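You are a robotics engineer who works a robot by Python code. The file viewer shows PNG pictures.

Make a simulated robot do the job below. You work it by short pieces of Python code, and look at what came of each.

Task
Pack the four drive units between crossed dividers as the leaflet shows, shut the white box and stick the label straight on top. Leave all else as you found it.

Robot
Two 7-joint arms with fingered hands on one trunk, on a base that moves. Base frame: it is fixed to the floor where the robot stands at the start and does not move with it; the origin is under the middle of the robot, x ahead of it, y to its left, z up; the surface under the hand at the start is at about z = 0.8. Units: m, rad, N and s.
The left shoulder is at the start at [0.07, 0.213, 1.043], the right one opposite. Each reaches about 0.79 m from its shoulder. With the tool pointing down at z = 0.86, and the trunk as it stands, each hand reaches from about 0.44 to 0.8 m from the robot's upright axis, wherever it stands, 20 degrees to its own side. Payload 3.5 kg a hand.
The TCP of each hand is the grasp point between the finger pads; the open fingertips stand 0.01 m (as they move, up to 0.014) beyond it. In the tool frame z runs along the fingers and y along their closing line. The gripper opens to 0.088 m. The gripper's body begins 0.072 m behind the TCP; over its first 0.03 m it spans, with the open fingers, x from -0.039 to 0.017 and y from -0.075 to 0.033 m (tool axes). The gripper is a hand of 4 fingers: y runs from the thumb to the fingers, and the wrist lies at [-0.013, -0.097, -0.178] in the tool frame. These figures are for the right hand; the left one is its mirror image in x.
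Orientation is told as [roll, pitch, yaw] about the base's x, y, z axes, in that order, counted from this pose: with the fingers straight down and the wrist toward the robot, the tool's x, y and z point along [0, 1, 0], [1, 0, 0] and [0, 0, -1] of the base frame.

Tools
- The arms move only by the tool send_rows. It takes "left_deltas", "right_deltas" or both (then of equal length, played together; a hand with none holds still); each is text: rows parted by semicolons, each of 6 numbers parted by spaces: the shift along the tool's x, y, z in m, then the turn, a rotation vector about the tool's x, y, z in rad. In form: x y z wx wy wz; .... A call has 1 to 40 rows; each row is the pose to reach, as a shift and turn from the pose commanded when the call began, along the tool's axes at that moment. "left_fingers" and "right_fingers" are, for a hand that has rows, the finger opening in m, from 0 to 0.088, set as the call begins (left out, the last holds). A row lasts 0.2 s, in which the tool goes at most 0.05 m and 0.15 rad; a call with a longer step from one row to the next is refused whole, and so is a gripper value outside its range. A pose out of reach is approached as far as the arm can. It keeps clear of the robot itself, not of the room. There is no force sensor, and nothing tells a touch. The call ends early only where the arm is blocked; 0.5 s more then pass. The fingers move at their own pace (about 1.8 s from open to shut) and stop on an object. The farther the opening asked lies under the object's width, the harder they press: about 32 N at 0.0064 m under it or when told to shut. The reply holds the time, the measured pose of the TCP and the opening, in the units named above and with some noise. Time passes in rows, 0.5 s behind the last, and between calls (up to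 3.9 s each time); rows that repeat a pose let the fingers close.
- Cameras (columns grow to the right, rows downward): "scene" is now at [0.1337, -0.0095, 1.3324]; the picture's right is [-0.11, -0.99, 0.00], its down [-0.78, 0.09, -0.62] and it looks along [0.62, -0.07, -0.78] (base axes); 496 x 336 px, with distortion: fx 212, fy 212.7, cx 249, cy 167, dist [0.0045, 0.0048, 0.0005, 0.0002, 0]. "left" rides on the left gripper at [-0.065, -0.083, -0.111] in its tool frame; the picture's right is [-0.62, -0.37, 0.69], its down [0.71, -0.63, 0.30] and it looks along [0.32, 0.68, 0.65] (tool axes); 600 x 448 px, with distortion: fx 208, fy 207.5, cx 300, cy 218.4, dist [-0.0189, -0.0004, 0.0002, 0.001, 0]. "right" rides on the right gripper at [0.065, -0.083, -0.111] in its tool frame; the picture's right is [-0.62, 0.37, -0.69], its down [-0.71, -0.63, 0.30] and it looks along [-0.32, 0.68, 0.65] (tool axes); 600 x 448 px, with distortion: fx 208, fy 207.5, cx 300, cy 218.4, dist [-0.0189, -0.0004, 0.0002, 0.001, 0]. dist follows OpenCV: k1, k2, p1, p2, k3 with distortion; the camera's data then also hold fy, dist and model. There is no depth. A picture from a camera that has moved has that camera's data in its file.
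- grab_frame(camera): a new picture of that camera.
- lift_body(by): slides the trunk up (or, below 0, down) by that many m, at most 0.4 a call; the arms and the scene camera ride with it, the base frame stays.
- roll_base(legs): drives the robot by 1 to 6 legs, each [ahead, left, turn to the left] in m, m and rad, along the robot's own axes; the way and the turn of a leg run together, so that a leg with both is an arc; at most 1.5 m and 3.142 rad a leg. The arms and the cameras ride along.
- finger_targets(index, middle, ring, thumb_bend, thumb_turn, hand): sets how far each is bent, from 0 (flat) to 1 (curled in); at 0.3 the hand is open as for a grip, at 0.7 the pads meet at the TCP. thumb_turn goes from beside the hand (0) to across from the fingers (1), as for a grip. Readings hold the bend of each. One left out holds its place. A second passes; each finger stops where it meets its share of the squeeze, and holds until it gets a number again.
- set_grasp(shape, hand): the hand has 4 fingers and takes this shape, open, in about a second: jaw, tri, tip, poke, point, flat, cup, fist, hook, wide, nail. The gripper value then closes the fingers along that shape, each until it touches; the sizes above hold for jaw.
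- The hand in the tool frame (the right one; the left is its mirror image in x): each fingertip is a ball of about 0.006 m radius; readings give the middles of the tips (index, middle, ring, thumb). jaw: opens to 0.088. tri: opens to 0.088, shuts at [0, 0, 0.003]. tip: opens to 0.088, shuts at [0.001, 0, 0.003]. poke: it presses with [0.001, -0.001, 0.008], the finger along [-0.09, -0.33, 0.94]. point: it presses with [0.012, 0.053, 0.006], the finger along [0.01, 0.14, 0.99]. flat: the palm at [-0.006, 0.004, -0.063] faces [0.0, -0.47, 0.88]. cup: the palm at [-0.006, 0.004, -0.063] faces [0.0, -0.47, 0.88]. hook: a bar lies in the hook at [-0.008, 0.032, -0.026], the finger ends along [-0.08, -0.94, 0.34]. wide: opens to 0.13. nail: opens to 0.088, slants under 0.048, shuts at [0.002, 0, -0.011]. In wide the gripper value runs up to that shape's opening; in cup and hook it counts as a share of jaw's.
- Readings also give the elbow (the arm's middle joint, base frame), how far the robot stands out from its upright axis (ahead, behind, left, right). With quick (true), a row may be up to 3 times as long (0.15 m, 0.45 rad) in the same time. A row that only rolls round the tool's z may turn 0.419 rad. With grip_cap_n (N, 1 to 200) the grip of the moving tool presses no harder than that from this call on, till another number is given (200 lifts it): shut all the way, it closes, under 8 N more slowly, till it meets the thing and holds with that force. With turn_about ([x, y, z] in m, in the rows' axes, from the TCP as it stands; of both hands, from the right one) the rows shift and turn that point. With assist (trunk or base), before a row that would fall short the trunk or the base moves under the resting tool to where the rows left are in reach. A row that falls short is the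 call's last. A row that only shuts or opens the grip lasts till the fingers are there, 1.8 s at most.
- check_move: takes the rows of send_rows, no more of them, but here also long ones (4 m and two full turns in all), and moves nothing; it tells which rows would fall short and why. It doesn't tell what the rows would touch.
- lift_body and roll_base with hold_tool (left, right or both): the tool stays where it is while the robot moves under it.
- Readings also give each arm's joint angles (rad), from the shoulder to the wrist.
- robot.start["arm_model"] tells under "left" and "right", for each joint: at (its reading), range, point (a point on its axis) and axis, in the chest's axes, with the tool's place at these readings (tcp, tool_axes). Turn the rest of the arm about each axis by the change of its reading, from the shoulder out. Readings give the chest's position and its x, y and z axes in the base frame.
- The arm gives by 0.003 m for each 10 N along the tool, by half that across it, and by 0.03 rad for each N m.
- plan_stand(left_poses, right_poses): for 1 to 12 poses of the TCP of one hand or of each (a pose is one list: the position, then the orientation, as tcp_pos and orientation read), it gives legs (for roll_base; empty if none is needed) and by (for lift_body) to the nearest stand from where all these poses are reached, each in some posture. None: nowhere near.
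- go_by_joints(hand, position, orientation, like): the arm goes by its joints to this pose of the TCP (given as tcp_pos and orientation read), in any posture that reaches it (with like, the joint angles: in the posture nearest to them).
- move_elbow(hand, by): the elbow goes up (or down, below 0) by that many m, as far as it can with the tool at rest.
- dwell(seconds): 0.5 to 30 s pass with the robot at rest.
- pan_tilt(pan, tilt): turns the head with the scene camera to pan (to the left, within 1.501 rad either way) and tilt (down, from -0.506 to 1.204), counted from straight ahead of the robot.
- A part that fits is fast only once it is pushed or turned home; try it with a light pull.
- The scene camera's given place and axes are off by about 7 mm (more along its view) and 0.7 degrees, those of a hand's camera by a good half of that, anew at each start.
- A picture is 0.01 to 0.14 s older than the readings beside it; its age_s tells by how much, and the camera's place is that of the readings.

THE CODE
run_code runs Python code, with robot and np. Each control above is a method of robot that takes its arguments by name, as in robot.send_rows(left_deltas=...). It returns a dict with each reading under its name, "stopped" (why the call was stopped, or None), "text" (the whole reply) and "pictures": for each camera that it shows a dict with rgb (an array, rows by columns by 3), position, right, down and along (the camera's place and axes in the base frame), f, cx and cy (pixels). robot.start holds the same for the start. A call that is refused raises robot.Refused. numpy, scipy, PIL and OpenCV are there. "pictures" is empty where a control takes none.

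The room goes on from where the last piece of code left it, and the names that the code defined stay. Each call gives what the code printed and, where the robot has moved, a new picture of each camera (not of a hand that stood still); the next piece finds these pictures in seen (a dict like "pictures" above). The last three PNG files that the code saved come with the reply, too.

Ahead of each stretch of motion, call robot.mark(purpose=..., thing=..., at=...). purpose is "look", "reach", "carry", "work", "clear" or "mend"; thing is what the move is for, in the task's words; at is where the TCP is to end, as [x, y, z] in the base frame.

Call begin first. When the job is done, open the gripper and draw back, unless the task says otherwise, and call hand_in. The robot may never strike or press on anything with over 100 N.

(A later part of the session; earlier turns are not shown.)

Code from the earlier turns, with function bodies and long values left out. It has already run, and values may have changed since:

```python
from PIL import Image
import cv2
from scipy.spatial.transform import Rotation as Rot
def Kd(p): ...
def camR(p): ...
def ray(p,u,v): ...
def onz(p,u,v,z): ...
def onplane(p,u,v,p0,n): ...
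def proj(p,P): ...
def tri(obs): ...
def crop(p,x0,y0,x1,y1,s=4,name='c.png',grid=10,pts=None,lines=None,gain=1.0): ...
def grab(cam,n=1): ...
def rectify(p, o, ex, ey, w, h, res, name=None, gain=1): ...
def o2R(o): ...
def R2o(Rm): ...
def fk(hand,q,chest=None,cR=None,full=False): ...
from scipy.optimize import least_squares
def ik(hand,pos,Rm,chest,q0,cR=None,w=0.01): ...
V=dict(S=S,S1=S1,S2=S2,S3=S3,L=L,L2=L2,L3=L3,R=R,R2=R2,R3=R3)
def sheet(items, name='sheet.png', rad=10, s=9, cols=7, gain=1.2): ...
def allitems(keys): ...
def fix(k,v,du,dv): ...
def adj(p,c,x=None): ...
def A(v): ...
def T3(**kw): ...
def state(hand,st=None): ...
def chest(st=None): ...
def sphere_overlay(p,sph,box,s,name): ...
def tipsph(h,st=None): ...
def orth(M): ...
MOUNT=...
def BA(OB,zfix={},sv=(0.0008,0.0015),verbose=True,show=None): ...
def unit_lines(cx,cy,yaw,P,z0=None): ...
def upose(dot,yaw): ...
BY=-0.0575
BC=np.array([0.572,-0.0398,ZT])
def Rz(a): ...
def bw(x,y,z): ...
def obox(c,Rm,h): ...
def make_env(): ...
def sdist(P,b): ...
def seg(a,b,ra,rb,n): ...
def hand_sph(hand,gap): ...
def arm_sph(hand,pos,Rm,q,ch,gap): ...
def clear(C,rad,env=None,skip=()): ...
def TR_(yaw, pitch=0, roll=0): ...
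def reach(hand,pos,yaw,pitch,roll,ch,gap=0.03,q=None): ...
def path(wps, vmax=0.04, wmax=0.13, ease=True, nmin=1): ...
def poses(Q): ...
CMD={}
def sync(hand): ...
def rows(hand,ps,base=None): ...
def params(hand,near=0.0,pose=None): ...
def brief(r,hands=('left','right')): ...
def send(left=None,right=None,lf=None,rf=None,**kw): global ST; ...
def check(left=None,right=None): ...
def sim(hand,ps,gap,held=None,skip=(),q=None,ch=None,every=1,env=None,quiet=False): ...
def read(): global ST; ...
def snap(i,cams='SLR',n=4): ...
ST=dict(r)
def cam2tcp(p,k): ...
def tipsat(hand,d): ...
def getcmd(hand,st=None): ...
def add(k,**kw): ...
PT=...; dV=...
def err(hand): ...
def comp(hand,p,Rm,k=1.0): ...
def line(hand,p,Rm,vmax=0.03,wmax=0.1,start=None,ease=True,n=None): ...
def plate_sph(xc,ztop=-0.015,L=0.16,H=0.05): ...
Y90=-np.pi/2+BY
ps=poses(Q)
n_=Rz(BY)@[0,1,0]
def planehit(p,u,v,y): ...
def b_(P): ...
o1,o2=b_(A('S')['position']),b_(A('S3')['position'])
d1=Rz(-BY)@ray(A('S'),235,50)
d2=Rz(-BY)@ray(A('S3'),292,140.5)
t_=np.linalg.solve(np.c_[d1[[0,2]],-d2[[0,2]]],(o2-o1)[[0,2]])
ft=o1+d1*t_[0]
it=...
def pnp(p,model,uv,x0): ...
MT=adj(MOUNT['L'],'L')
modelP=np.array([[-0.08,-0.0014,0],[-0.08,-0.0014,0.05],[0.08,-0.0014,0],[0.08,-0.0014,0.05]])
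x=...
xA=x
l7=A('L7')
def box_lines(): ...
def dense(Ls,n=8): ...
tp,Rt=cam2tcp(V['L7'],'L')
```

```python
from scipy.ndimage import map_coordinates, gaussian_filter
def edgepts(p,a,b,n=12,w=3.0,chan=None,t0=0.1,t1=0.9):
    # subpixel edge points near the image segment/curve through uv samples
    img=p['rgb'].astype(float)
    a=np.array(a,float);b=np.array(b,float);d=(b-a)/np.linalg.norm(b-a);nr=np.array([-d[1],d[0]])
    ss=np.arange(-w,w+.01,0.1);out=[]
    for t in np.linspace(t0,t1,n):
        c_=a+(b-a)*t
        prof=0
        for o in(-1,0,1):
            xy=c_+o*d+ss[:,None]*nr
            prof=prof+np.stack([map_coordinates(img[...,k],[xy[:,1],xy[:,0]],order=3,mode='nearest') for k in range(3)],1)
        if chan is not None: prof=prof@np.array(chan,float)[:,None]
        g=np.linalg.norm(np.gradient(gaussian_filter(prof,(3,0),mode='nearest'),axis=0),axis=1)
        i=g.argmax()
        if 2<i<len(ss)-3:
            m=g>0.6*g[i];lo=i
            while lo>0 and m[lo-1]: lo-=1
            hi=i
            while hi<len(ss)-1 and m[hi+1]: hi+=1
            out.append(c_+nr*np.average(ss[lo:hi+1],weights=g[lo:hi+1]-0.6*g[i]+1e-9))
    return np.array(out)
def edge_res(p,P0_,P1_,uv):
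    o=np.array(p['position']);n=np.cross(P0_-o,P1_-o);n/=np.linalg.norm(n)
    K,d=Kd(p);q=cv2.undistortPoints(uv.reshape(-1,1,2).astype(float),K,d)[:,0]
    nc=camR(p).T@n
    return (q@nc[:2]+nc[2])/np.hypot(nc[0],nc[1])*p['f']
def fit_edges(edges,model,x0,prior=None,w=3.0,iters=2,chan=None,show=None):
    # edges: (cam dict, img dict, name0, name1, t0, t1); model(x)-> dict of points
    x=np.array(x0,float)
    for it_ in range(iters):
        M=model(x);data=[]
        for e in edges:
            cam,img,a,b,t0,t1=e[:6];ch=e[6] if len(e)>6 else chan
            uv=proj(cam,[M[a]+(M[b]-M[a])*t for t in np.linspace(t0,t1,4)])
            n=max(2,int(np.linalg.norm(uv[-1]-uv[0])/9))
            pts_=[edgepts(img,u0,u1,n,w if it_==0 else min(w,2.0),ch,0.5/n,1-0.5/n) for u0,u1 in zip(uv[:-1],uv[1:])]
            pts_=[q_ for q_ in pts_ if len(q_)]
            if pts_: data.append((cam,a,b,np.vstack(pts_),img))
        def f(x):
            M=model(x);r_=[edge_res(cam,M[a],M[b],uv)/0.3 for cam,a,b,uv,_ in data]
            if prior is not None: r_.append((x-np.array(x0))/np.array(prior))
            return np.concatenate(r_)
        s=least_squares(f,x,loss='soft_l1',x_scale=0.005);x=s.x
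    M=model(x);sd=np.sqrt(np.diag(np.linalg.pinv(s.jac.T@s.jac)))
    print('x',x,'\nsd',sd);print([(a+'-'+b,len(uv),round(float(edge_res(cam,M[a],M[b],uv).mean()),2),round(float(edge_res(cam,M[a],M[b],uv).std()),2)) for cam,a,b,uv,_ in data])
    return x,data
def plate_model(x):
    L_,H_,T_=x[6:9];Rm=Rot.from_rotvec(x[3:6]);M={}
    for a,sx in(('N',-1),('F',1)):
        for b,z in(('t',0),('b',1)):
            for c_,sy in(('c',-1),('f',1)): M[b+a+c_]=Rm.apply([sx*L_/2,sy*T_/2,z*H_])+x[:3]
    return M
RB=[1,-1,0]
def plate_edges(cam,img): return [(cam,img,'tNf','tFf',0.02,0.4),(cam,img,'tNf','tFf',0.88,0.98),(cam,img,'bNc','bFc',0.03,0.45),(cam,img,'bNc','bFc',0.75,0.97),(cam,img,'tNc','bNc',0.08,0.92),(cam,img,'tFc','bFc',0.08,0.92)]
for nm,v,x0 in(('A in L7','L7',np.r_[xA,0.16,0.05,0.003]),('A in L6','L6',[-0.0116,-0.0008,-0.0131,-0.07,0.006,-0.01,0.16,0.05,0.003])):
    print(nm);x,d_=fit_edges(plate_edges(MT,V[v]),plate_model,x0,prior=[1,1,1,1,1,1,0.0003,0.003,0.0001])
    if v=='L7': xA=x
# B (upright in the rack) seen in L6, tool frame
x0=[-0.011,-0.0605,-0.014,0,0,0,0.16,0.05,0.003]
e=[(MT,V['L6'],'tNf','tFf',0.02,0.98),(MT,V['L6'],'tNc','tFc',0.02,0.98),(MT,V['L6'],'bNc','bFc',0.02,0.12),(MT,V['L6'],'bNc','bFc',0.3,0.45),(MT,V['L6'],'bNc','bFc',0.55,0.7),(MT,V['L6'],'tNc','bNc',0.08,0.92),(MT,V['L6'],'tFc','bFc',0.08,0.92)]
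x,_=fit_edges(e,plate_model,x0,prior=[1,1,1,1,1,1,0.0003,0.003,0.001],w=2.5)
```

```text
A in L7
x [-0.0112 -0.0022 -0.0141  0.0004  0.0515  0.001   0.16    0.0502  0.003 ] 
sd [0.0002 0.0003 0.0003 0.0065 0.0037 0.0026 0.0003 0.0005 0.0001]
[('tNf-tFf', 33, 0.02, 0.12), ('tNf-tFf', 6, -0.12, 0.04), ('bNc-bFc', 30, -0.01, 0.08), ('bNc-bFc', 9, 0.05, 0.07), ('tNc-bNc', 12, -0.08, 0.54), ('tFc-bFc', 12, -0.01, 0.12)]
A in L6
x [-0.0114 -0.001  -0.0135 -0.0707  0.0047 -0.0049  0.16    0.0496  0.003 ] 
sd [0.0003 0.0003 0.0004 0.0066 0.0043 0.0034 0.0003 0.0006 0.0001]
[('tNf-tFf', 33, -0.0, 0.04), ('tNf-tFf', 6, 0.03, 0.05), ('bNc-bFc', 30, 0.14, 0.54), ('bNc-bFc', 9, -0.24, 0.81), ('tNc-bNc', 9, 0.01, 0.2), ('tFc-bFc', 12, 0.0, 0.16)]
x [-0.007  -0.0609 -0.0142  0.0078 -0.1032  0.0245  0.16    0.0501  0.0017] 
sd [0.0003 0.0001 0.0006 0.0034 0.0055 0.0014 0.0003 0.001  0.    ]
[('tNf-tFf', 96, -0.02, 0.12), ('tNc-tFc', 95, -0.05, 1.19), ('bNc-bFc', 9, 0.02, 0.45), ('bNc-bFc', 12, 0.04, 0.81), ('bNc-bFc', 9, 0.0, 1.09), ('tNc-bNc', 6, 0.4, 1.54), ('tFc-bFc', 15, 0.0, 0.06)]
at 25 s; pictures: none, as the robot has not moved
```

```python
def relcmd(hand,cur,des):
    # commanded pose that brings the pose seen now (cur) to des
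    return CMD[hand][0]+(des[0]-cur[0]), des[1]@cur[1].T@CMD[hand][1]
def camtcp(v):
    k=v[0];p=adj(V[v],k,dV.get(v,np.zeros(6)));return cam2tcp(p,k)
Rp=Rot.from_rotvec(xA[3:6]).as_matrix();pb=xA[:3]+Rp@[0,0,0.05]
Rdes=TR_(Y90)@Rp.T
cur=camtcp('L7')
def tool_for(bottom): return (bottom-Rdes@pb,Rdes)
t1=relcmd('left',cur,tool_for(bw(0.001,0,0.078)));t2=relcmd('left',cur,tool_for(bw(0.002,0,0.012)));t3=relcmd('left',cur,tool_for(bw(0.002,0,0.0022)))
ps=line('left',*t1,n=2,ease=False)+line('left',*t2,start=t1,n=4)+line('left',*t3,start=t2,n=3,ease=False)
print(t3[0]);sim('left',ps,0.02,quiet=True)
robot.mark(purpose="carry",thing="first divider (slot up)",at=list(map(float,t3[0])))
send(left=ps)
snap(8,'SL');crop(A('L8'),200,60,600,448,3,'l.png',10,gain=1.3,lines=dense(box_lines()))
x8,_=fit_edges(plate_edges(MT,V['L8']),plate_model,xA,prior=[1,1,1,1,1,1,0.0002,0.0002,0.0001])
tp,Rt=camtcp('L8');M=plate_model(x8);print({k:b_(tp+Rt@v).round(4) for k,v in M.items() if k[2]=='c'})
```

```text
[ 0.5819 -0.0445  0.832 ]
worst {'wings': (0.017, 53, 7), 'lid': (0.018, 52, 4), 'leaflet': (0.024, 55, 8)}
t 27.3 stopped None chest [0.2513, 0.0105, 1.2686]
left [0.582, -0.0451, 0.8384] [-0.045, -0.007, -1.624] gap 0.0 q [1.73, -0.201, 0.302, 1.749, -0.382, 0.098, -1.398] elbow [0.6047, 0.1547, 1.2848]
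 err left [ 0.0001 -0.0006  0.0064] [-0.005 -0.004 -0.002]
x [-0.0111 -0.0017 -0.0149  0.0254  0.0504  0.0096  0.16    0.0502  0.003 ] 
sd [0.0002 0.0002 0.0003 0.0034 0.0033 0.0025 0.0002 0.0002 0.0001]
[('tNf-tFf', 33, 0.02, 0.11), ('tNf-tFf', 6, -0.11, 0.08), ('bNc-bFc', 30, -0.05, 0.28), ('bNc-bFc', 9, 0.02, 0.05), ('tNc-bNc', 12, -0.06, 0.5), ('tFc-bFc', 12, 0.0, 0.12)]
{'tNc': array([-0.0808,  0.0016,  0.0547]), 'bNc': array([-0.0804,  0.0025,  0.0045]), 'tFc': array([0.0792, 0.0007, 0.0558]), 'bFc': array([0.0796, 0.0016, 0.0057])}
at 27 s; pictures: scene, left, l.png
```

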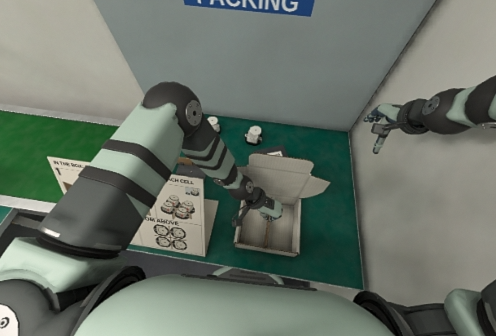

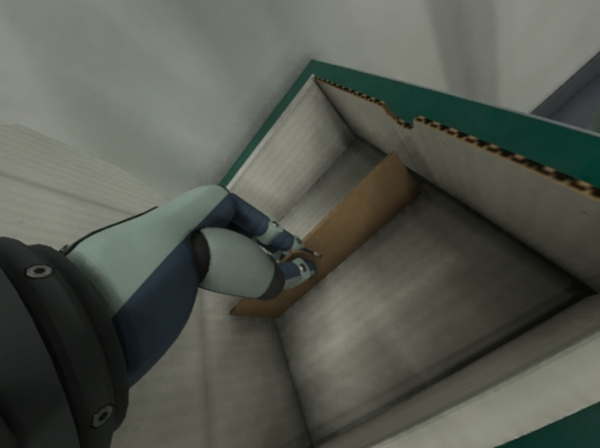

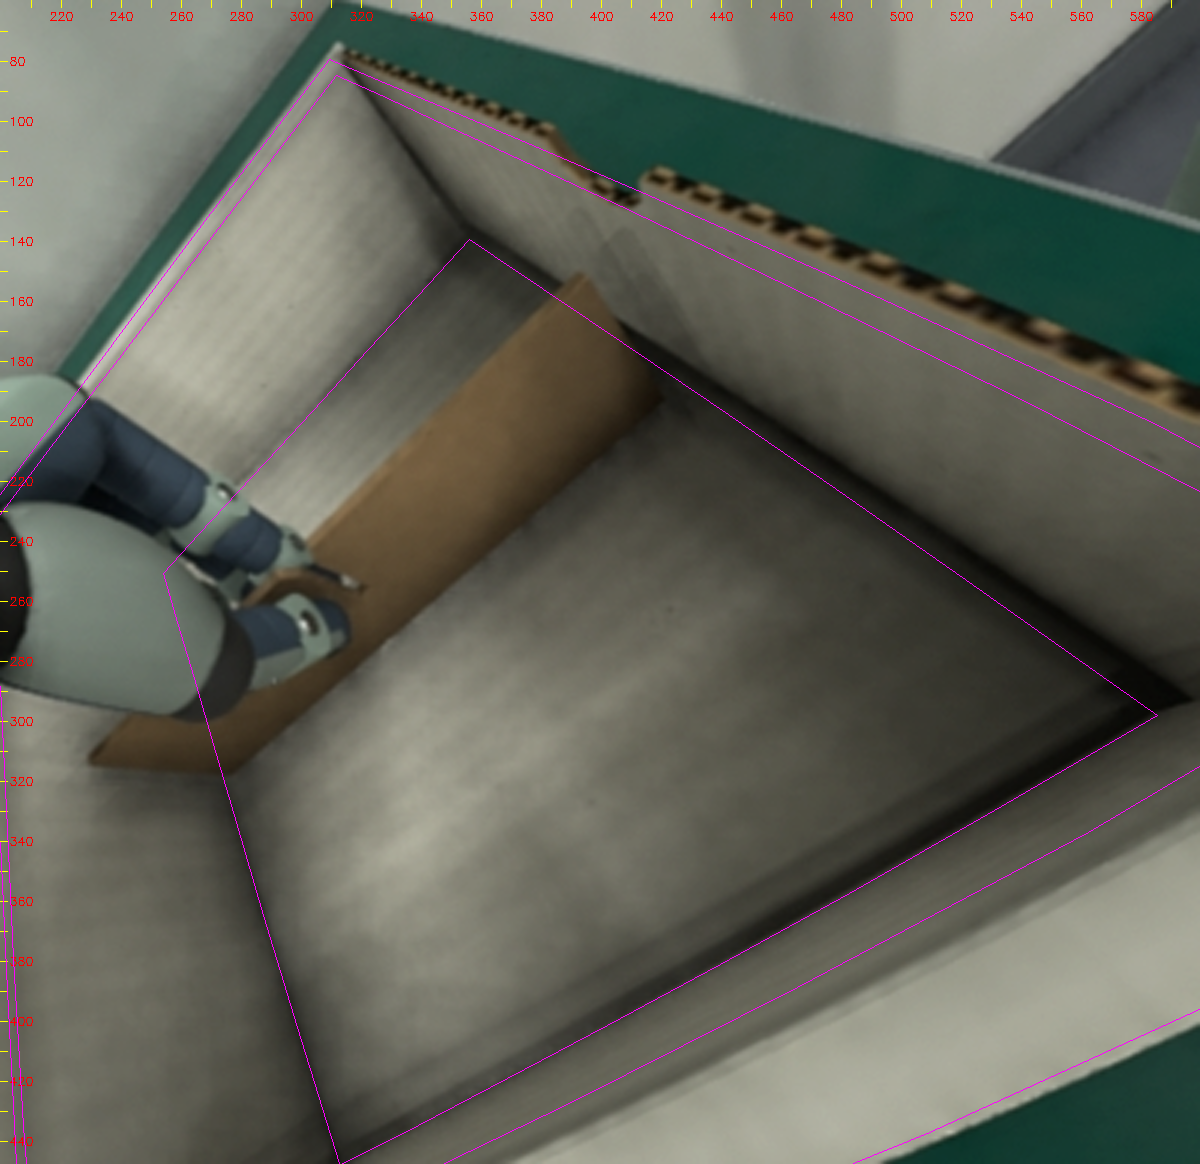

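```python
p_,R_=CMD['left']
robot.mark(purpose="clear",thing="first divider (slot up)",at=[0.582,-0.045,0.838])
send(left=[(p_+[0,0,0.0028],R_)])
send(left=[CMD['left']],lf=0.03)
snap(9,'SL');crop(A('L9'),200,60,600,448,3,'l.png',10,gain=1.3)
```

```text
t 27.8 stopped None chest [0.252, 0.009, 1.2675]
left [0.5822, -0.0447, 0.8388] [-0.045, -0.005, -1.624] gap 0.0 q [1.733, -0.201, 0.302, 1.754, -0.38, 0.098, -1.398] elbow [0.6094, 0.1543, 1.2855]
 err left [ 0.0003 -0.0002  0.004 ] [-0.003 -0.004 -0.002]
t 29.4 stopped None chest [0.2524, 0.009, 1.2675]
left [0.5824, -0.0436, 0.8351] [-0.048, -0.002, -1.623] gap 0.0321 q [1.728, -0.201, 0.3, 1.751, -0.38, 0.099, -1.4] elbow [0.6088, 0.1582, 1.2843]
 err left [0.0005 0.0009 0.0003] [-0.    -0.001 -0.001]
at 29 s; pictures: scene, left, l.png
```

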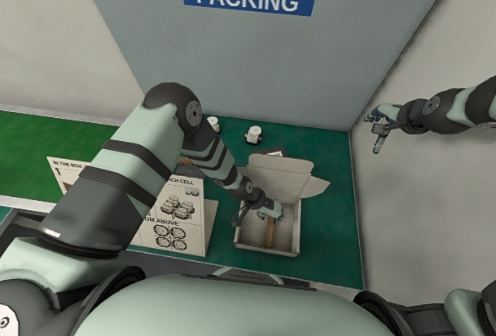

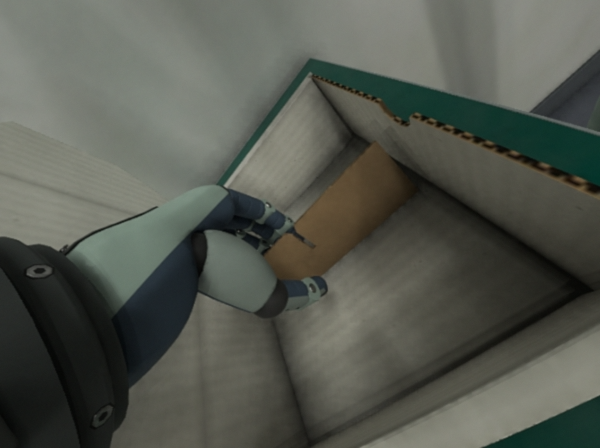

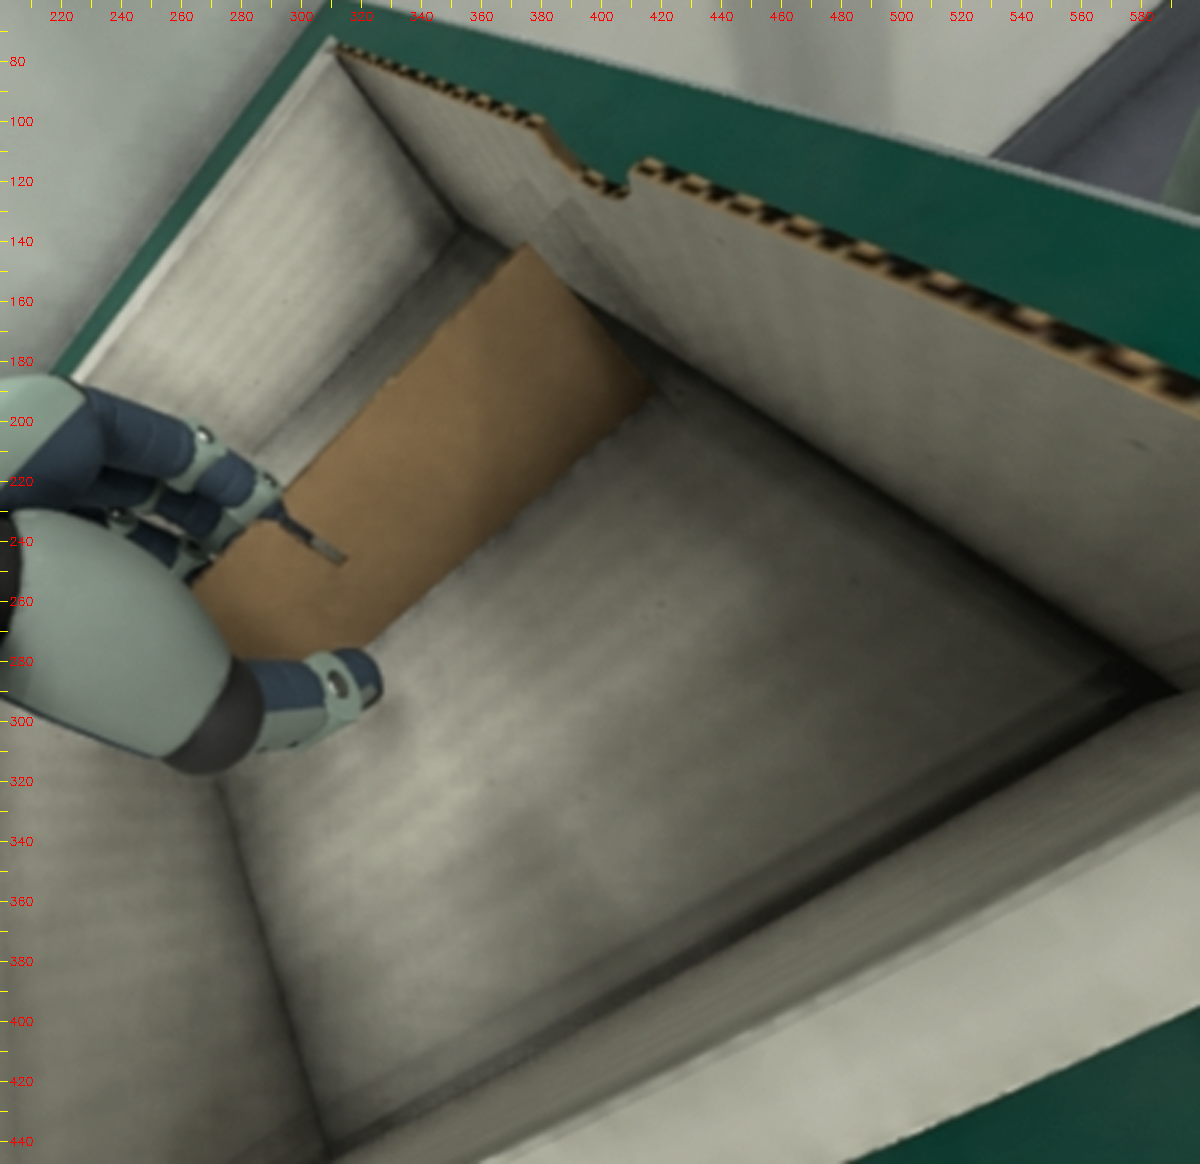

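```python
print(ST['left_fingertips'],ST['left_bend'])
def plate_model_b(x):  # origin at the bottom middle
    L_,H_,T_=x[6:9];Rm=Rot.from_rotvec(x[3:6]);M={}
    for a,sx in(('N',-1),('F',1)):
        for b,z in(('t',-1),('b',0)):
            for c_,sy in(('c',-1),('f',1)): M[b+a+c_]=Rm.apply([sx*L_/2,sy*T_/2,z*H_])+x[:3]
    return M
def f(x): M=plate_model_b(np.r_[x,0.16,0.05,0.003]);return np.r_[(proj(MT,[M['tNc'],M['bNc']])-[(375,140.5),(417,188)]).ravel(),(x[[0,4,5]]-[-0.0086,0.05,0.0096])*3000,(x[2]-0.0315)*1000]
x0=least_squares(f,[-0.0086,-0.003,0.0315,0.4,0.05,0]).x;print(x0)
v='L9';e=[(MT,V[v],'tNc','tFc',0.02,0.4),(MT,V[v],'bNc','bFc',0.03,0.5),(MT,V[v],'tNc','bNc',0.08,0.92)]
x9,_=fit_edges(e,plate_model_b,np.r_[x0,0.16,0.05,0.003],prior=[0.001,1,0.001,1,0.005,0.01,0.0002,0.0002,0.0001])
tp,Rt=camtcp('L9');M=plate_model_b(x9);print({k:b_(tp+Rt@v).round(4) for k,v in M.items() if k[2]=='c'})
```

```text
[[-0.0049, 0.0209, 0.0032], [0.0084, 0.0201, 0.0029], [0.0233, 0.0221, 0.0003], [-0.0004, -0.0222, 0.0018]] [0.56, 0.57, 0.56, 0.55, 1.0]
[-0.0084  0.0003  0.032   0.3111  0.05    0.0096]
x [-0.0083 -0.0019  0.0321  0.3967  0.0649  0.0004  0.16    0.05    0.003 ] 
sd [0.0002 0.0005 0.0009 0.0208 0.007  0.0075 0.0002 0.0002 0.0001]
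[('tNc-tFc', 30, 0.03, 0.58), ('bNc-bFc', 33, -0.01, 0.39), ('tNc-bNc', 18, -0.07, 0.44)]
{'tNc': array([-0.0805, -0.0169,  0.0526]), 'bNc': array([-0.0795,  0.0023,  0.0065]), 'tFc': array([ 0.0794, -0.0182,  0.0555]), 'bFc': array([0.0804, 0.001 , 0.0094])}
at 29 s; pictures: none, as the robot has not moved
```

```python
robot.mark(purpose="mend",thing="first divider (slot up)",at=[0.582,-0.043,0.835])
p_,R_=CMD['left']
send(left=[(p_+[0,0.0007,0],R_)]*3,lf=0.0055)
print(ST['left_fingertips'])
snap(10,'L');crop(A('L10'),200,100,460,340,5,'l.png',10,gain=1.3)
```

```text
t 31.5 stopped None chest [0.2524, 0.009, 1.2676]
left [0.5814, -0.0438, 0.8359] [-0.048, -0.002, -1.623] gap 0.0037 q [1.73, -0.199, 0.298, 1.754, -0.382, 0.099, -1.401] elbow [0.6069, 0.157, 1.2862]
 err left [-0.0005  0.      0.0011] [-0.    -0.001 -0.001]
[[-0.0054, 0.0067, 0.0029], [0.0082, 0.0061, 0.0028], [0.0237, 0.0038, 0.0007], [-0.0007, -0.0059, 0.0007]]
at 32 s; pictures: scene, left, l.png
```

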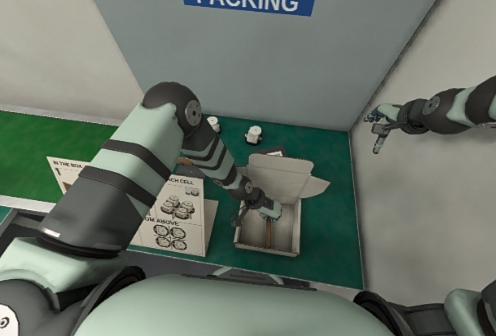

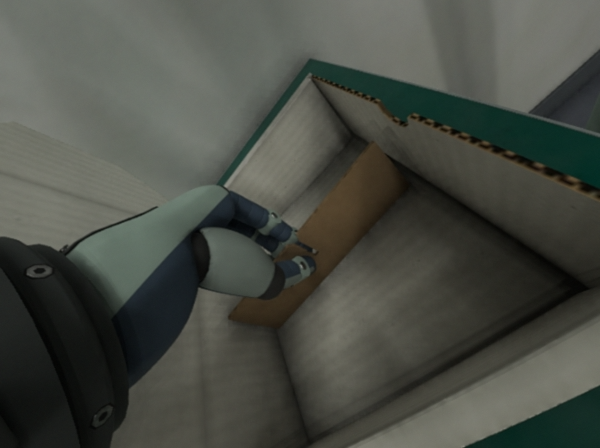

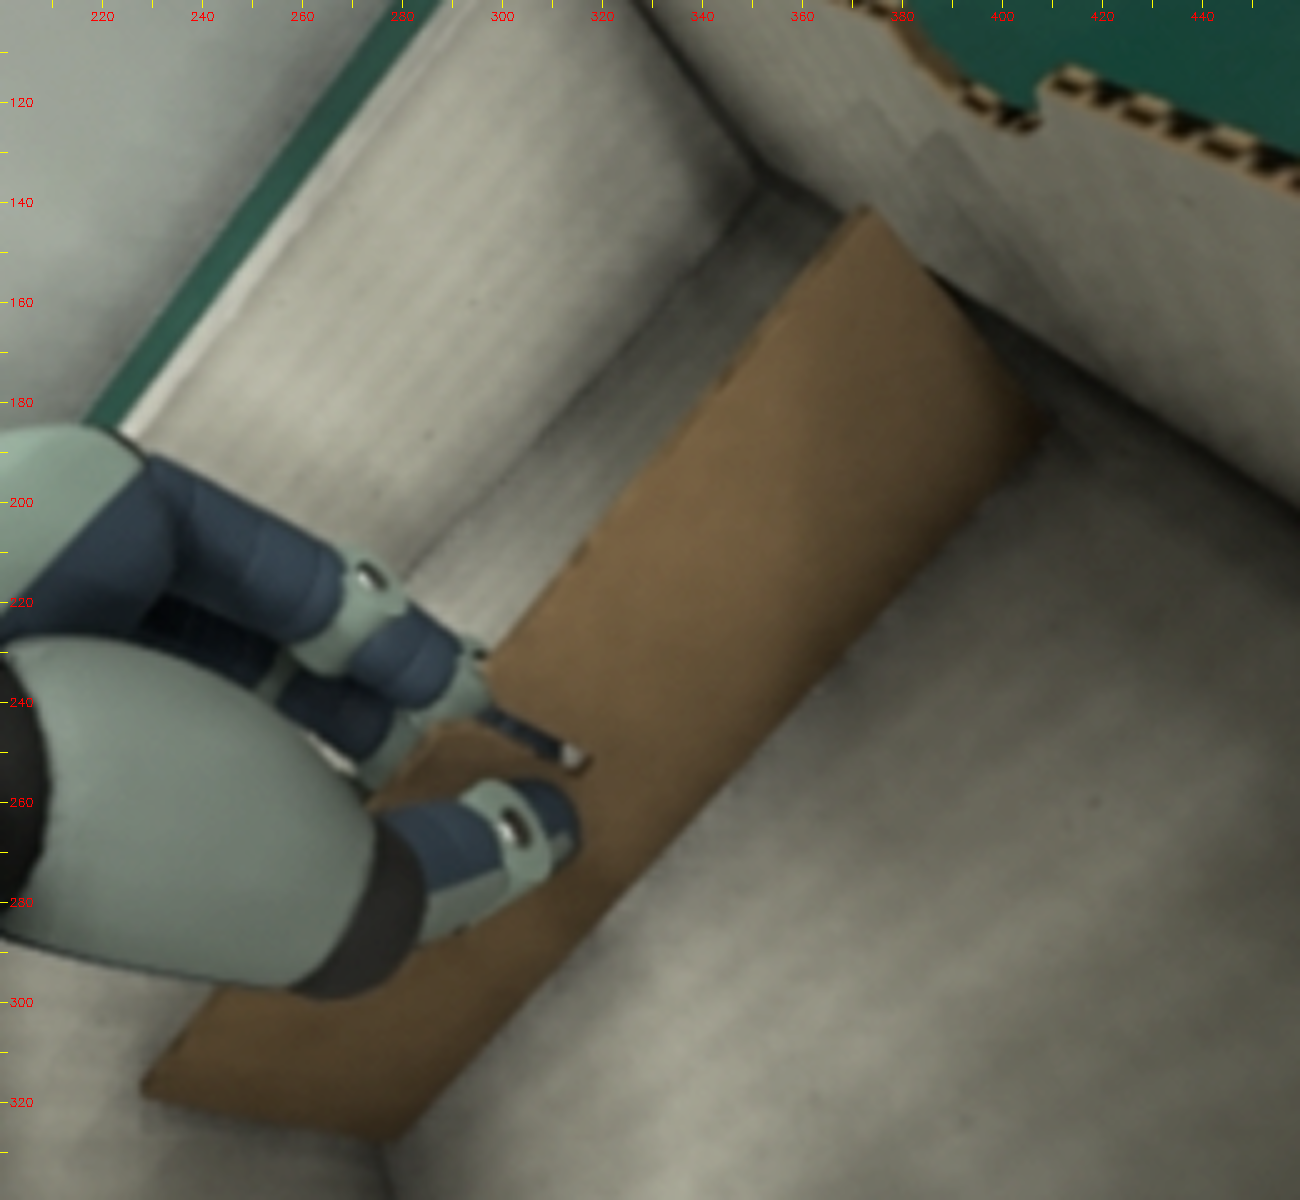

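```python
def fitplate(v,corners,x0=None,H=0.0502,far=True):
    names=list(corners)
    def f(x): M=plate_model_b(np.r_[x,0.16,H,0.003]);return (proj(MT,[M[k] for k in names])-np.array([corners[k] for k in names])).ravel()
    x0=least_squares(f,[-0.0086,-0.003,0.0315,0.0,0.05,0] if x0 is None else x0[:6]).x
    e=[(MT,V[v],'tNf','tFf',0.02,0.4),(MT,V[v],'bNc','bFc',0.03,0.45),(MT,V[v],'tNc','bNc',0.08,0.92)]
    if far: e+=[(MT,V[v],'tNf','tFf',0.88,0.98),(MT,V[v],'bNc','bFc',0.6,0.97),(MT,V[v],'tFc','bFc',0.08,0.92)]
    x,_=fit_edges(e,plate_model_b,np.r_[x0,0.16,H,0.003],prior=[1,1,1,1,1,1,0.0002,0.0002,0.0001],w=2.5)
    tp,Rt=camtcp(v);M=plate_model_b(x);print({k:b_(tp+Rt@q_).round(4) for k,q_ in M.items() if k[2]=='c'})
    return x
x10=fitplate('L10',dict(tNc=(374,141),bNc=(410,183.5),tFc=(228,318),bFc=(279,328)))
print(ST['left_bend'])
```

```text
x [-0.0084 -0.0034  0.0328  0.1467  0.0411 -0.1132  0.16    0.0502  0.003 ] 
sd [0.0001 0.0002 0.0003 0.0044 0.0028 0.0027 0.0002 0.0002 0.0001]
[('tNf-tFf', 33, -0.04, 0.33), ('bNc-bFc', 30, -0.06, 0.36), ('tNc-bNc', 15, -0.06, 0.41), ('tNf-tFf', 6, -0.03, 0.09), ('bNc-bFc', 21, -0.01, 0.12), ('tFc-bFc', 12, 0.01, 0.3)]
{'tNc': array([-0.078 , -0.0122,  0.0551]), 'bNc': array([-0.0787, -0.0049,  0.0055]), 'tFc': array([0.0809, 0.0059, 0.0556]), 'bFc': array([0.0803, 0.0132, 0.006 ])}
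[0.7, 0.7, 0.7, 0.68, 1.0]
at 32 s; pictures: none, as the robot has not moved
```

```python
def plate_target(x,bottom,yaw=Y90):
    Rp=Rot.from_rotvec(x[3:6]).as_matrix();Rd=TR_(yaw)@Rp.T
    return bottom-Rd@x[:3],Rd
t1=relcmd('left',camtcp('L10'),plate_target(x10,bw(0.001,0.0,0.0095)))
up=(CMD['left'][0]+[0,0,0.004],CMD['left'][1])
ps=[up]+line('left',*t1,start=up,n=4,ease=False)
sim('left',ps,0.02,quiet=True)
robot.mark(purpose="mend",thing="first divider (slot up)",at=list(map(float,t1[0])))
send(left=ps);print(ST['left_fingertips'])
snap(11,'L');crop(A('L11'),200,100,460,340,5,'l.png',10,gain=1.3)
```

```text
worst {'leaflet': (0.001, 55, 4), 'wings': (0.007, 53, 4), 'lid': (0.012, 45, 4)}
t 33.6 stopped None chest [0.2525, 0.0092, 1.2675]
left [0.5819, -0.0429, 0.839] [-0.035, -0.145, -1.741] gap 0.0017 q [1.669, -0.122, 0.251, 1.7, -0.552, -0.017, -1.585] elbow [0.6113, 0.1804, 1.2667]
 err left [ 0.0002 -0.0001 -0.    ] [ 0.004 -0.002 -0.004]
[[-0.0054, 0.0067, 0.0029], [0.0093, 0.0054, 0.0029], [0.024, 0.0009, -0.0003], [0.0003, -0.0094, 0.0029]]
at 34 s; pictures: scene, left, l.png
```

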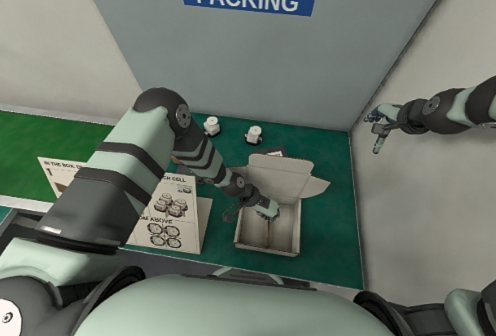

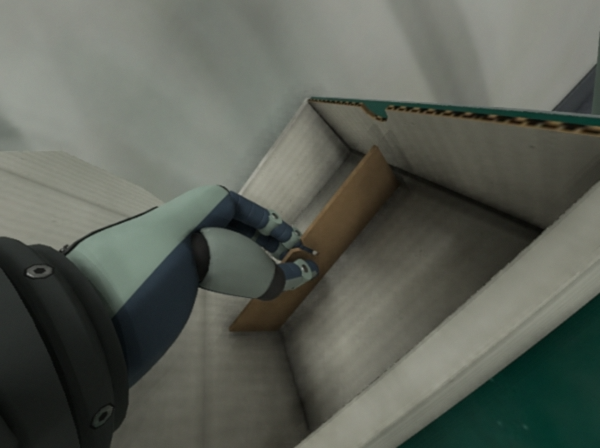

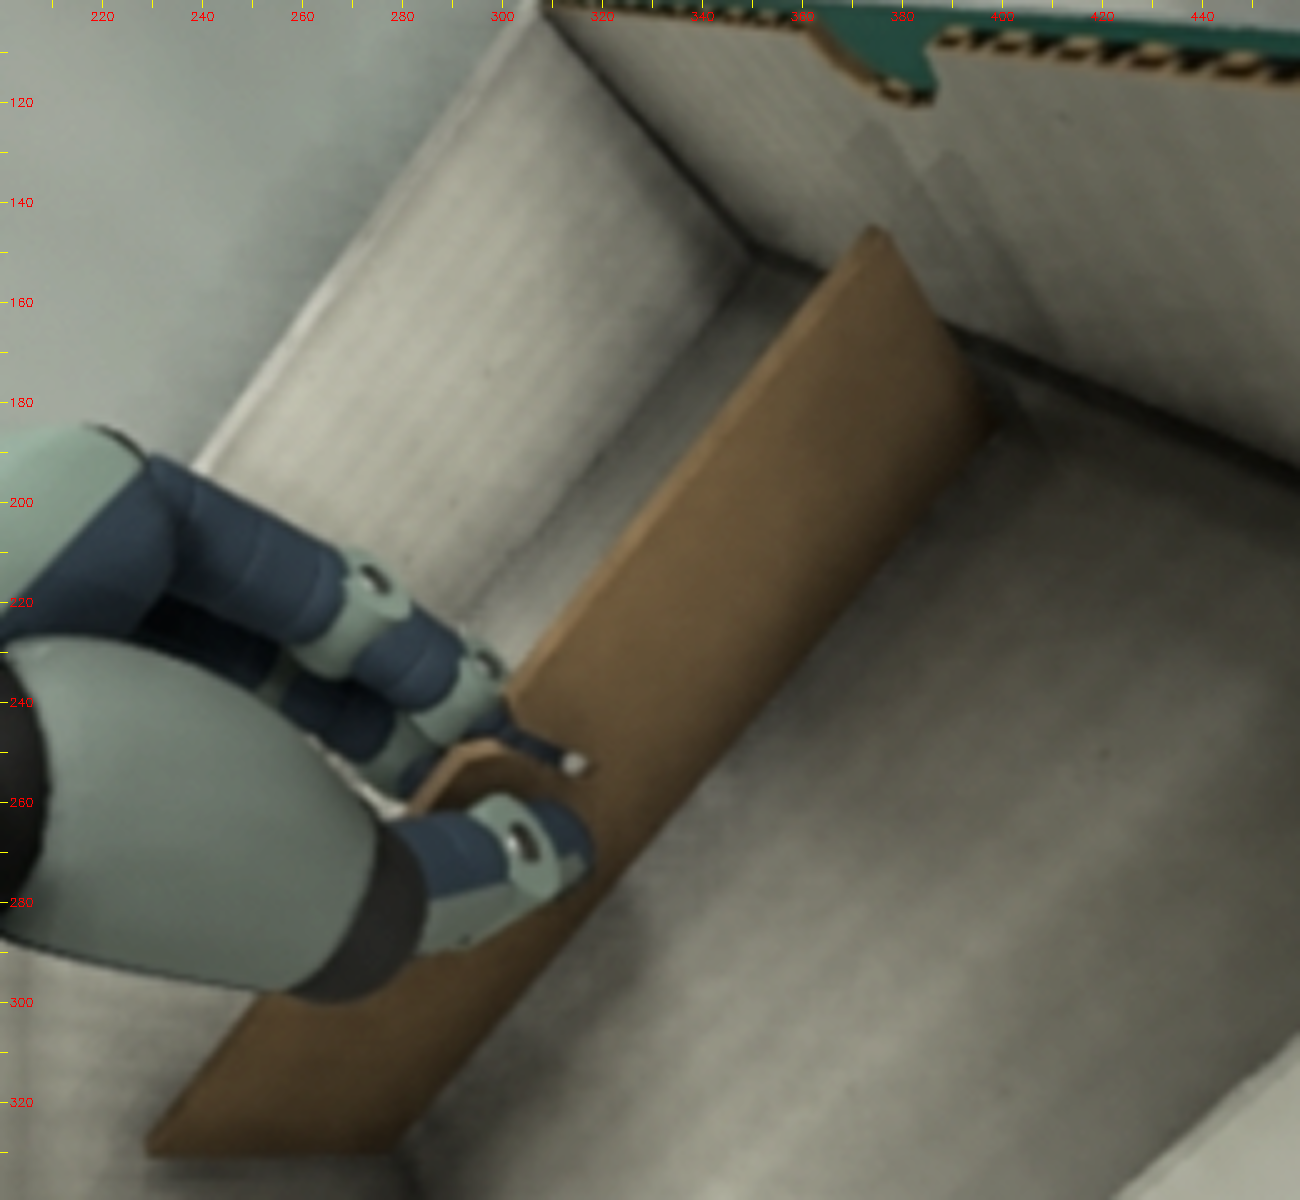

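```python
x11=fitplate('L11',dict(tNc=(376.5,146),bNc=(399.5,184),tFc=(229.5,331),bFc=(278,330.5)))
snap(11,'S')
a=cv2.resize(V['S9']['rgb'][130:280,20:320],None,fx=4,fy=4,interpolation=cv2.INTER_CUBIC);b=cv2.resize(V['S11']['rgb'][130:280,20:320],None,fx=4,fy=4,interpolation=cv2.INTER_CUBIC)
Image.fromarray(np.vstack([a,b])).save('s.png')
sheet([('BR','S11',200,254),('TL','S11',37,157),('ft','S11',213,198),('BL','S11',80,237),('BR','S9',204.3,257),('TL','S9',44,156.3),('ft','S9',218,200.4)],'a.png')
```

```text
x [-0.0059  0.0014  0.0354 -0.0335  0.0952 -0.18    0.16    0.0502  0.003 ] 
sd [0.0001 0.0002 0.0003 0.0033 0.0034 0.0027 0.0002 0.0002 0.0001]
[('tNf-tFf', 30, 0.01, 0.12), ('bNc-bFc', 27, -0.03, 0.29), ('tNc-bNc', 12, 0.01, 0.5), ('tNf-tFf', 6, -0.07, 0.03), ('bNc-bFc', 21, 0.04, 0.09), ('tFc-bFc', 12, -0.0, 0.15)]
{'tNc': array([-0.0807, -0.0018,  0.0526]), 'bNc': array([-0.0784, -0.0106,  0.0032]), 'tFc': array([0.0788, 0.0103, 0.0577]), 'bFc': array([0.081 , 0.0015, 0.0083])}
at 34 s; pictures: s.png, a.png
```

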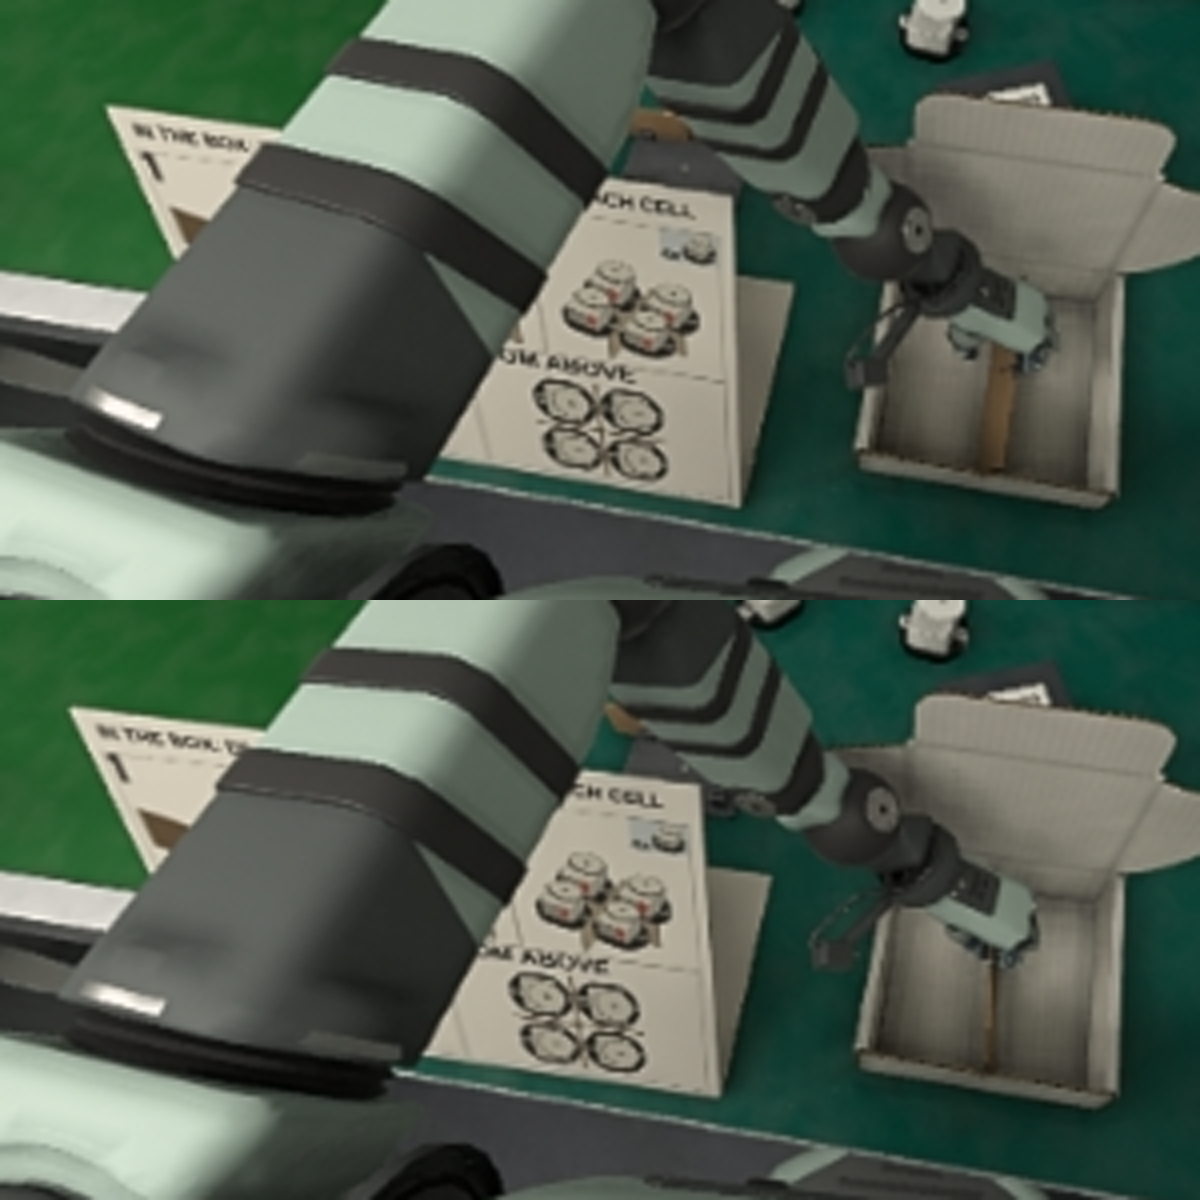

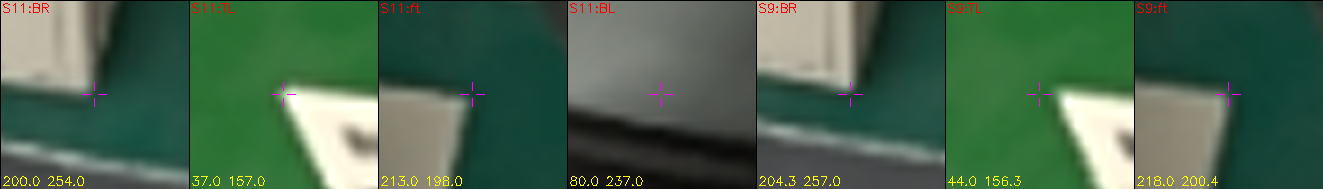

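```python
s11=adj(V['S11'],'S');s9=adj(V['S9'],'S')
old=dict(leafBR=PT['leafBR'].copy(),leafTL=PT['leafTL'].copy(),leafTR=PT['leafTR'].copy(),leafft=PT['leafft'].copy())
for k,a,b in(('leafBR',(204.5,256.7),(199.6,254)),('leafTL',(45.7,155.7),(36.6,156)),('leafft',(218,200.4),(212.7,198.3)),('leafTR',(202.7,178.6),(194.5,176))):
    d=onz(s11,*b,PT[k][2])-onz(s9,*a,PT[k][2]);print(k,d,onz(s9,*a,PT[k][2])-PT[k]);PT[k]=old[k]+d
C,rad=arm_sph('left',*state('left'),ST['left_joint angles'],chest()[0],0.0)
print('old',clear(C,rad));ENV=make_env();print('new',clear(C,rad))
sphere_overlay(s11,[(c_,r_) for c_,r_ in zip(C[45:],rad[45:])],(100,80,320,260),6,'a.png')
```

```text
leafBR [0.0064 0.0175 0.    ] [-0.0014  0.0007  0.    ]
leafTL [-0.0034  0.0223  0.    ] [0.0003 0.0002 0.    ]
leafft [0.006 0.021 0.   ] [0.0001 0.0008 0.    ]
leafTR [0.005  0.0222 0.    ] [-0.0003 -0.      0.    ]
old {'leaflet': (0.002, 55), 'wings': (0.006, 46), 'lid': (0.012, 45)}
new {'wings': (0.006, 46), 'lid': (0.012, 45), 'leaflet': (0.021, 55)}
at 34 s; pictures: a.png
```

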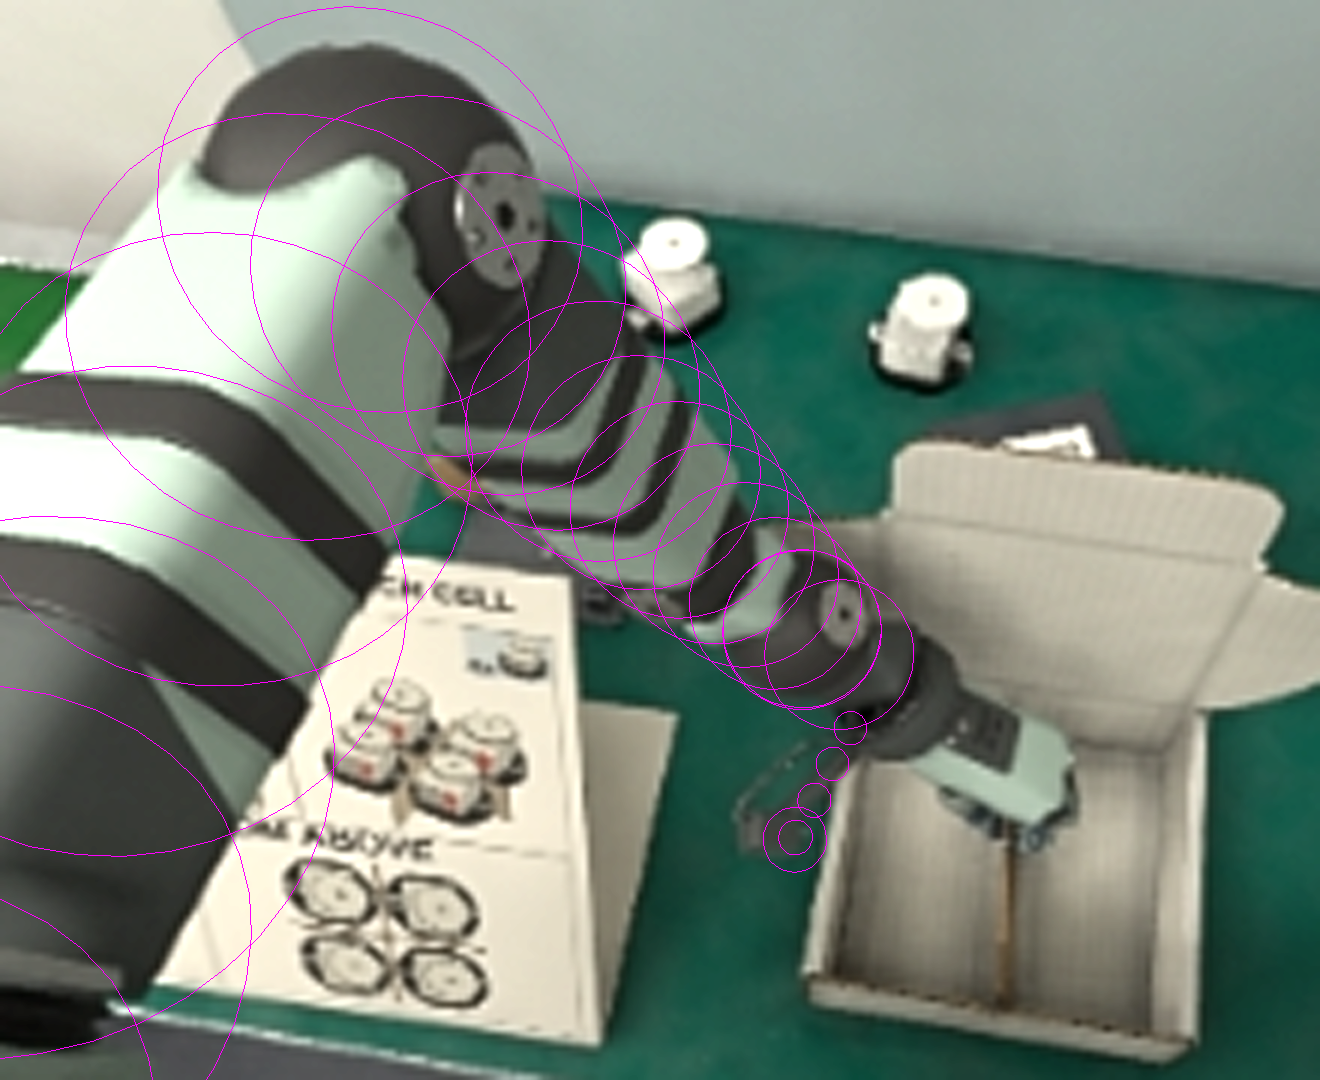

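```python
_hs=hand_sph
def hand_sph(hand,gap):
    C,rad=_hs(hand,gap);e=np.array([[0.062,-0.100,-0.124]])*([-1,1,1] if hand=='left' else 1)
    return np.vstack([C,e]),np.r_[rad,0.015]
def arm_sph(hand,pos,Rm,q,ch,gap):
    C,rad=hand_sph(hand,gap);C=pos+C@Rm.T
    _,_,p_,ax=fk(hand,q,ch,full=True);a5=ax[4]*(1 if hand=='left' else -1)
    sp=seg(p_[5],p_[5]*.5+p_[3]*.5,0.037,0.046,6)+seg(p_[5]*.5+p_[3]*.5,p_[3],0.046,0.052,6)+seg(p_[3],p_[1],0.052,0.06,8)
    sp+=[(p_[4]-a5*0.034,0.03),(p_[4]+a5*0.02,0.03)]
    return np.vstack([C,[s_[0] for s_ in sp]]),np.r_[rad,[s_[1] for s_ in sp]]
C,rad=arm_sph('left',*state('left'),ST['left_joint angles'],chest()[0],0.0);print('now',clear(C,rad))
def sim(hand,ps,gap,held=None,skip=(),q=None,ch=None,every=1,env=None,quiet=True,need=None):
    q=np.array(ST[hand+'_joint angles']) if q is None else q;ch=chest()[0] if ch is None else ch;worst={};emax=0
    for i,(p,Rm) in enumerate(ps):
        q,e1,e2=ik(hand,p,Rm,ch,q);C,rad=arm_sph(hand,p,Rm,q,ch,gap);emax=max(emax,e1,e2/5)
        if held is not None: C=np.vstack([C,p+held[0]@Rm.T]);rad=np.r_[rad,held[1]]
        E=env or ENV
        for k,b in E.items():
            if k in skip: continue
            d=sdist(C,b)-rad;j=int(d.argmin())
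            if k not in worst or d[j]<worst[k][0]: worst[k]=(round(float(d[j]),3),j,i)
        if not quiet and (i%every==0 or i==len(ps)-1): print(i,p.round(3),q.round(2),'%.3f %.3f'%(e1,e2),clear(C,rad,env,skip))
    print('worst',dict(sorted(worst.items(),key=lambda kv:kv[1][0])[:6]),'ikerr %.4f'%emax,'q',q.round(2))
    if need is not None:
        for k,v in worst.items():
            if v[0]<need.get(k,need.get('*',0)): raise RuntimeError('too close to '+k)
    return q
xx=x11.copy();xx[4]=0.01;xx[5]=-0.16
t1=relcmd('left',camtcp('L11'),plate_target(xx,bw(0.001,0.001,0.0062)));print(params('left',-1.7,t1))
ps=line('left',*t1,n=5,ease=False)
sim('left',ps,0.012,need={'leaflet':0.0,'*':0.004})
robot.mark(purpose="mend",thing="first divider (slot up)",at=list(map(float,t1[0])))
send(left=ps,grip_cap_n=3);print(ST['left_fingertips'])
snap(12,'L');crop(A('L12'),200,100,460,360,5,'l.png',10,gain=1.3)
```

```text
now {'wings': (0.0, 74), 'leaflet': (0.006, 73), 'lid': (0.012, 45)}
[ 0.5798 -0.0421  0.84   -1.7851  0.0289 -0.0143]
worst {'wings': (-0.0, 74, 0), 'lid': (0.011, 53, 3), 'leaflet': (0.012, 73, 0), 'table': (0.032, 24, 0), 'bright': (0.044, 19, 4), 'bleft': (0.045, 31, 0)} ikerr 0.0000 q [ 1.76 -0.25  0.27  1.73 -0.39  0.01 -1.48]
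Traceback (most recent call last):
  File "code44", line 32, in <module>
    sim('left',ps,0.012,need={'leaflet':0.0,'*':0.004})
    ~~~^^^^^^^^^^^^^^^^^^^^^^^^^^^^^^^^^^^^^^^^^^^^^^^^
  File "code44", line 27, in sim
    if v[0]<need.get(k,need.get('*',0)): raise RuntimeError('too close to '+k)
                                         ^^^^^^^^^^^^^^^^^^^^^^^^^^^^^^^^^^^^^
RuntimeError: too close to wings
at 34 s; pictures: none, as the robot has not moved
```

```python
robot.mark(purpose="mend",thing="first divider (slot up)",at=list(map(float,t1[0])))
send(left=ps,grip_cap_n=3);print(ST['left_fingertips'])
snap(12,'L');crop(A('L12'),200,100,460,360,5,'l.png',10,gain=1.3)
```

```text
t 35.1 stopped None chest [0.2536, 0.0089, 1.2649]
left [0.5798, -0.043, 0.8396] [-0.016, 0.027, -1.785] gap 0.0013 q [1.763, -0.206, 0.328, 1.752, -0.333, 0.005, -1.517] elbow [0.6063, 0.154, 1.2925]
 err left [-0.     -0.0009 -0.0004] [-0.001  0.002  0.   ]
[[-0.0054, 0.0067, 0.0029], [0.0093, 0.0054, 0.0029], [0.024, 0.0009, -0.0003], [0.0003, -0.0094, 0.0029]]
at 35 s; pictures: scene, left, l.png
```

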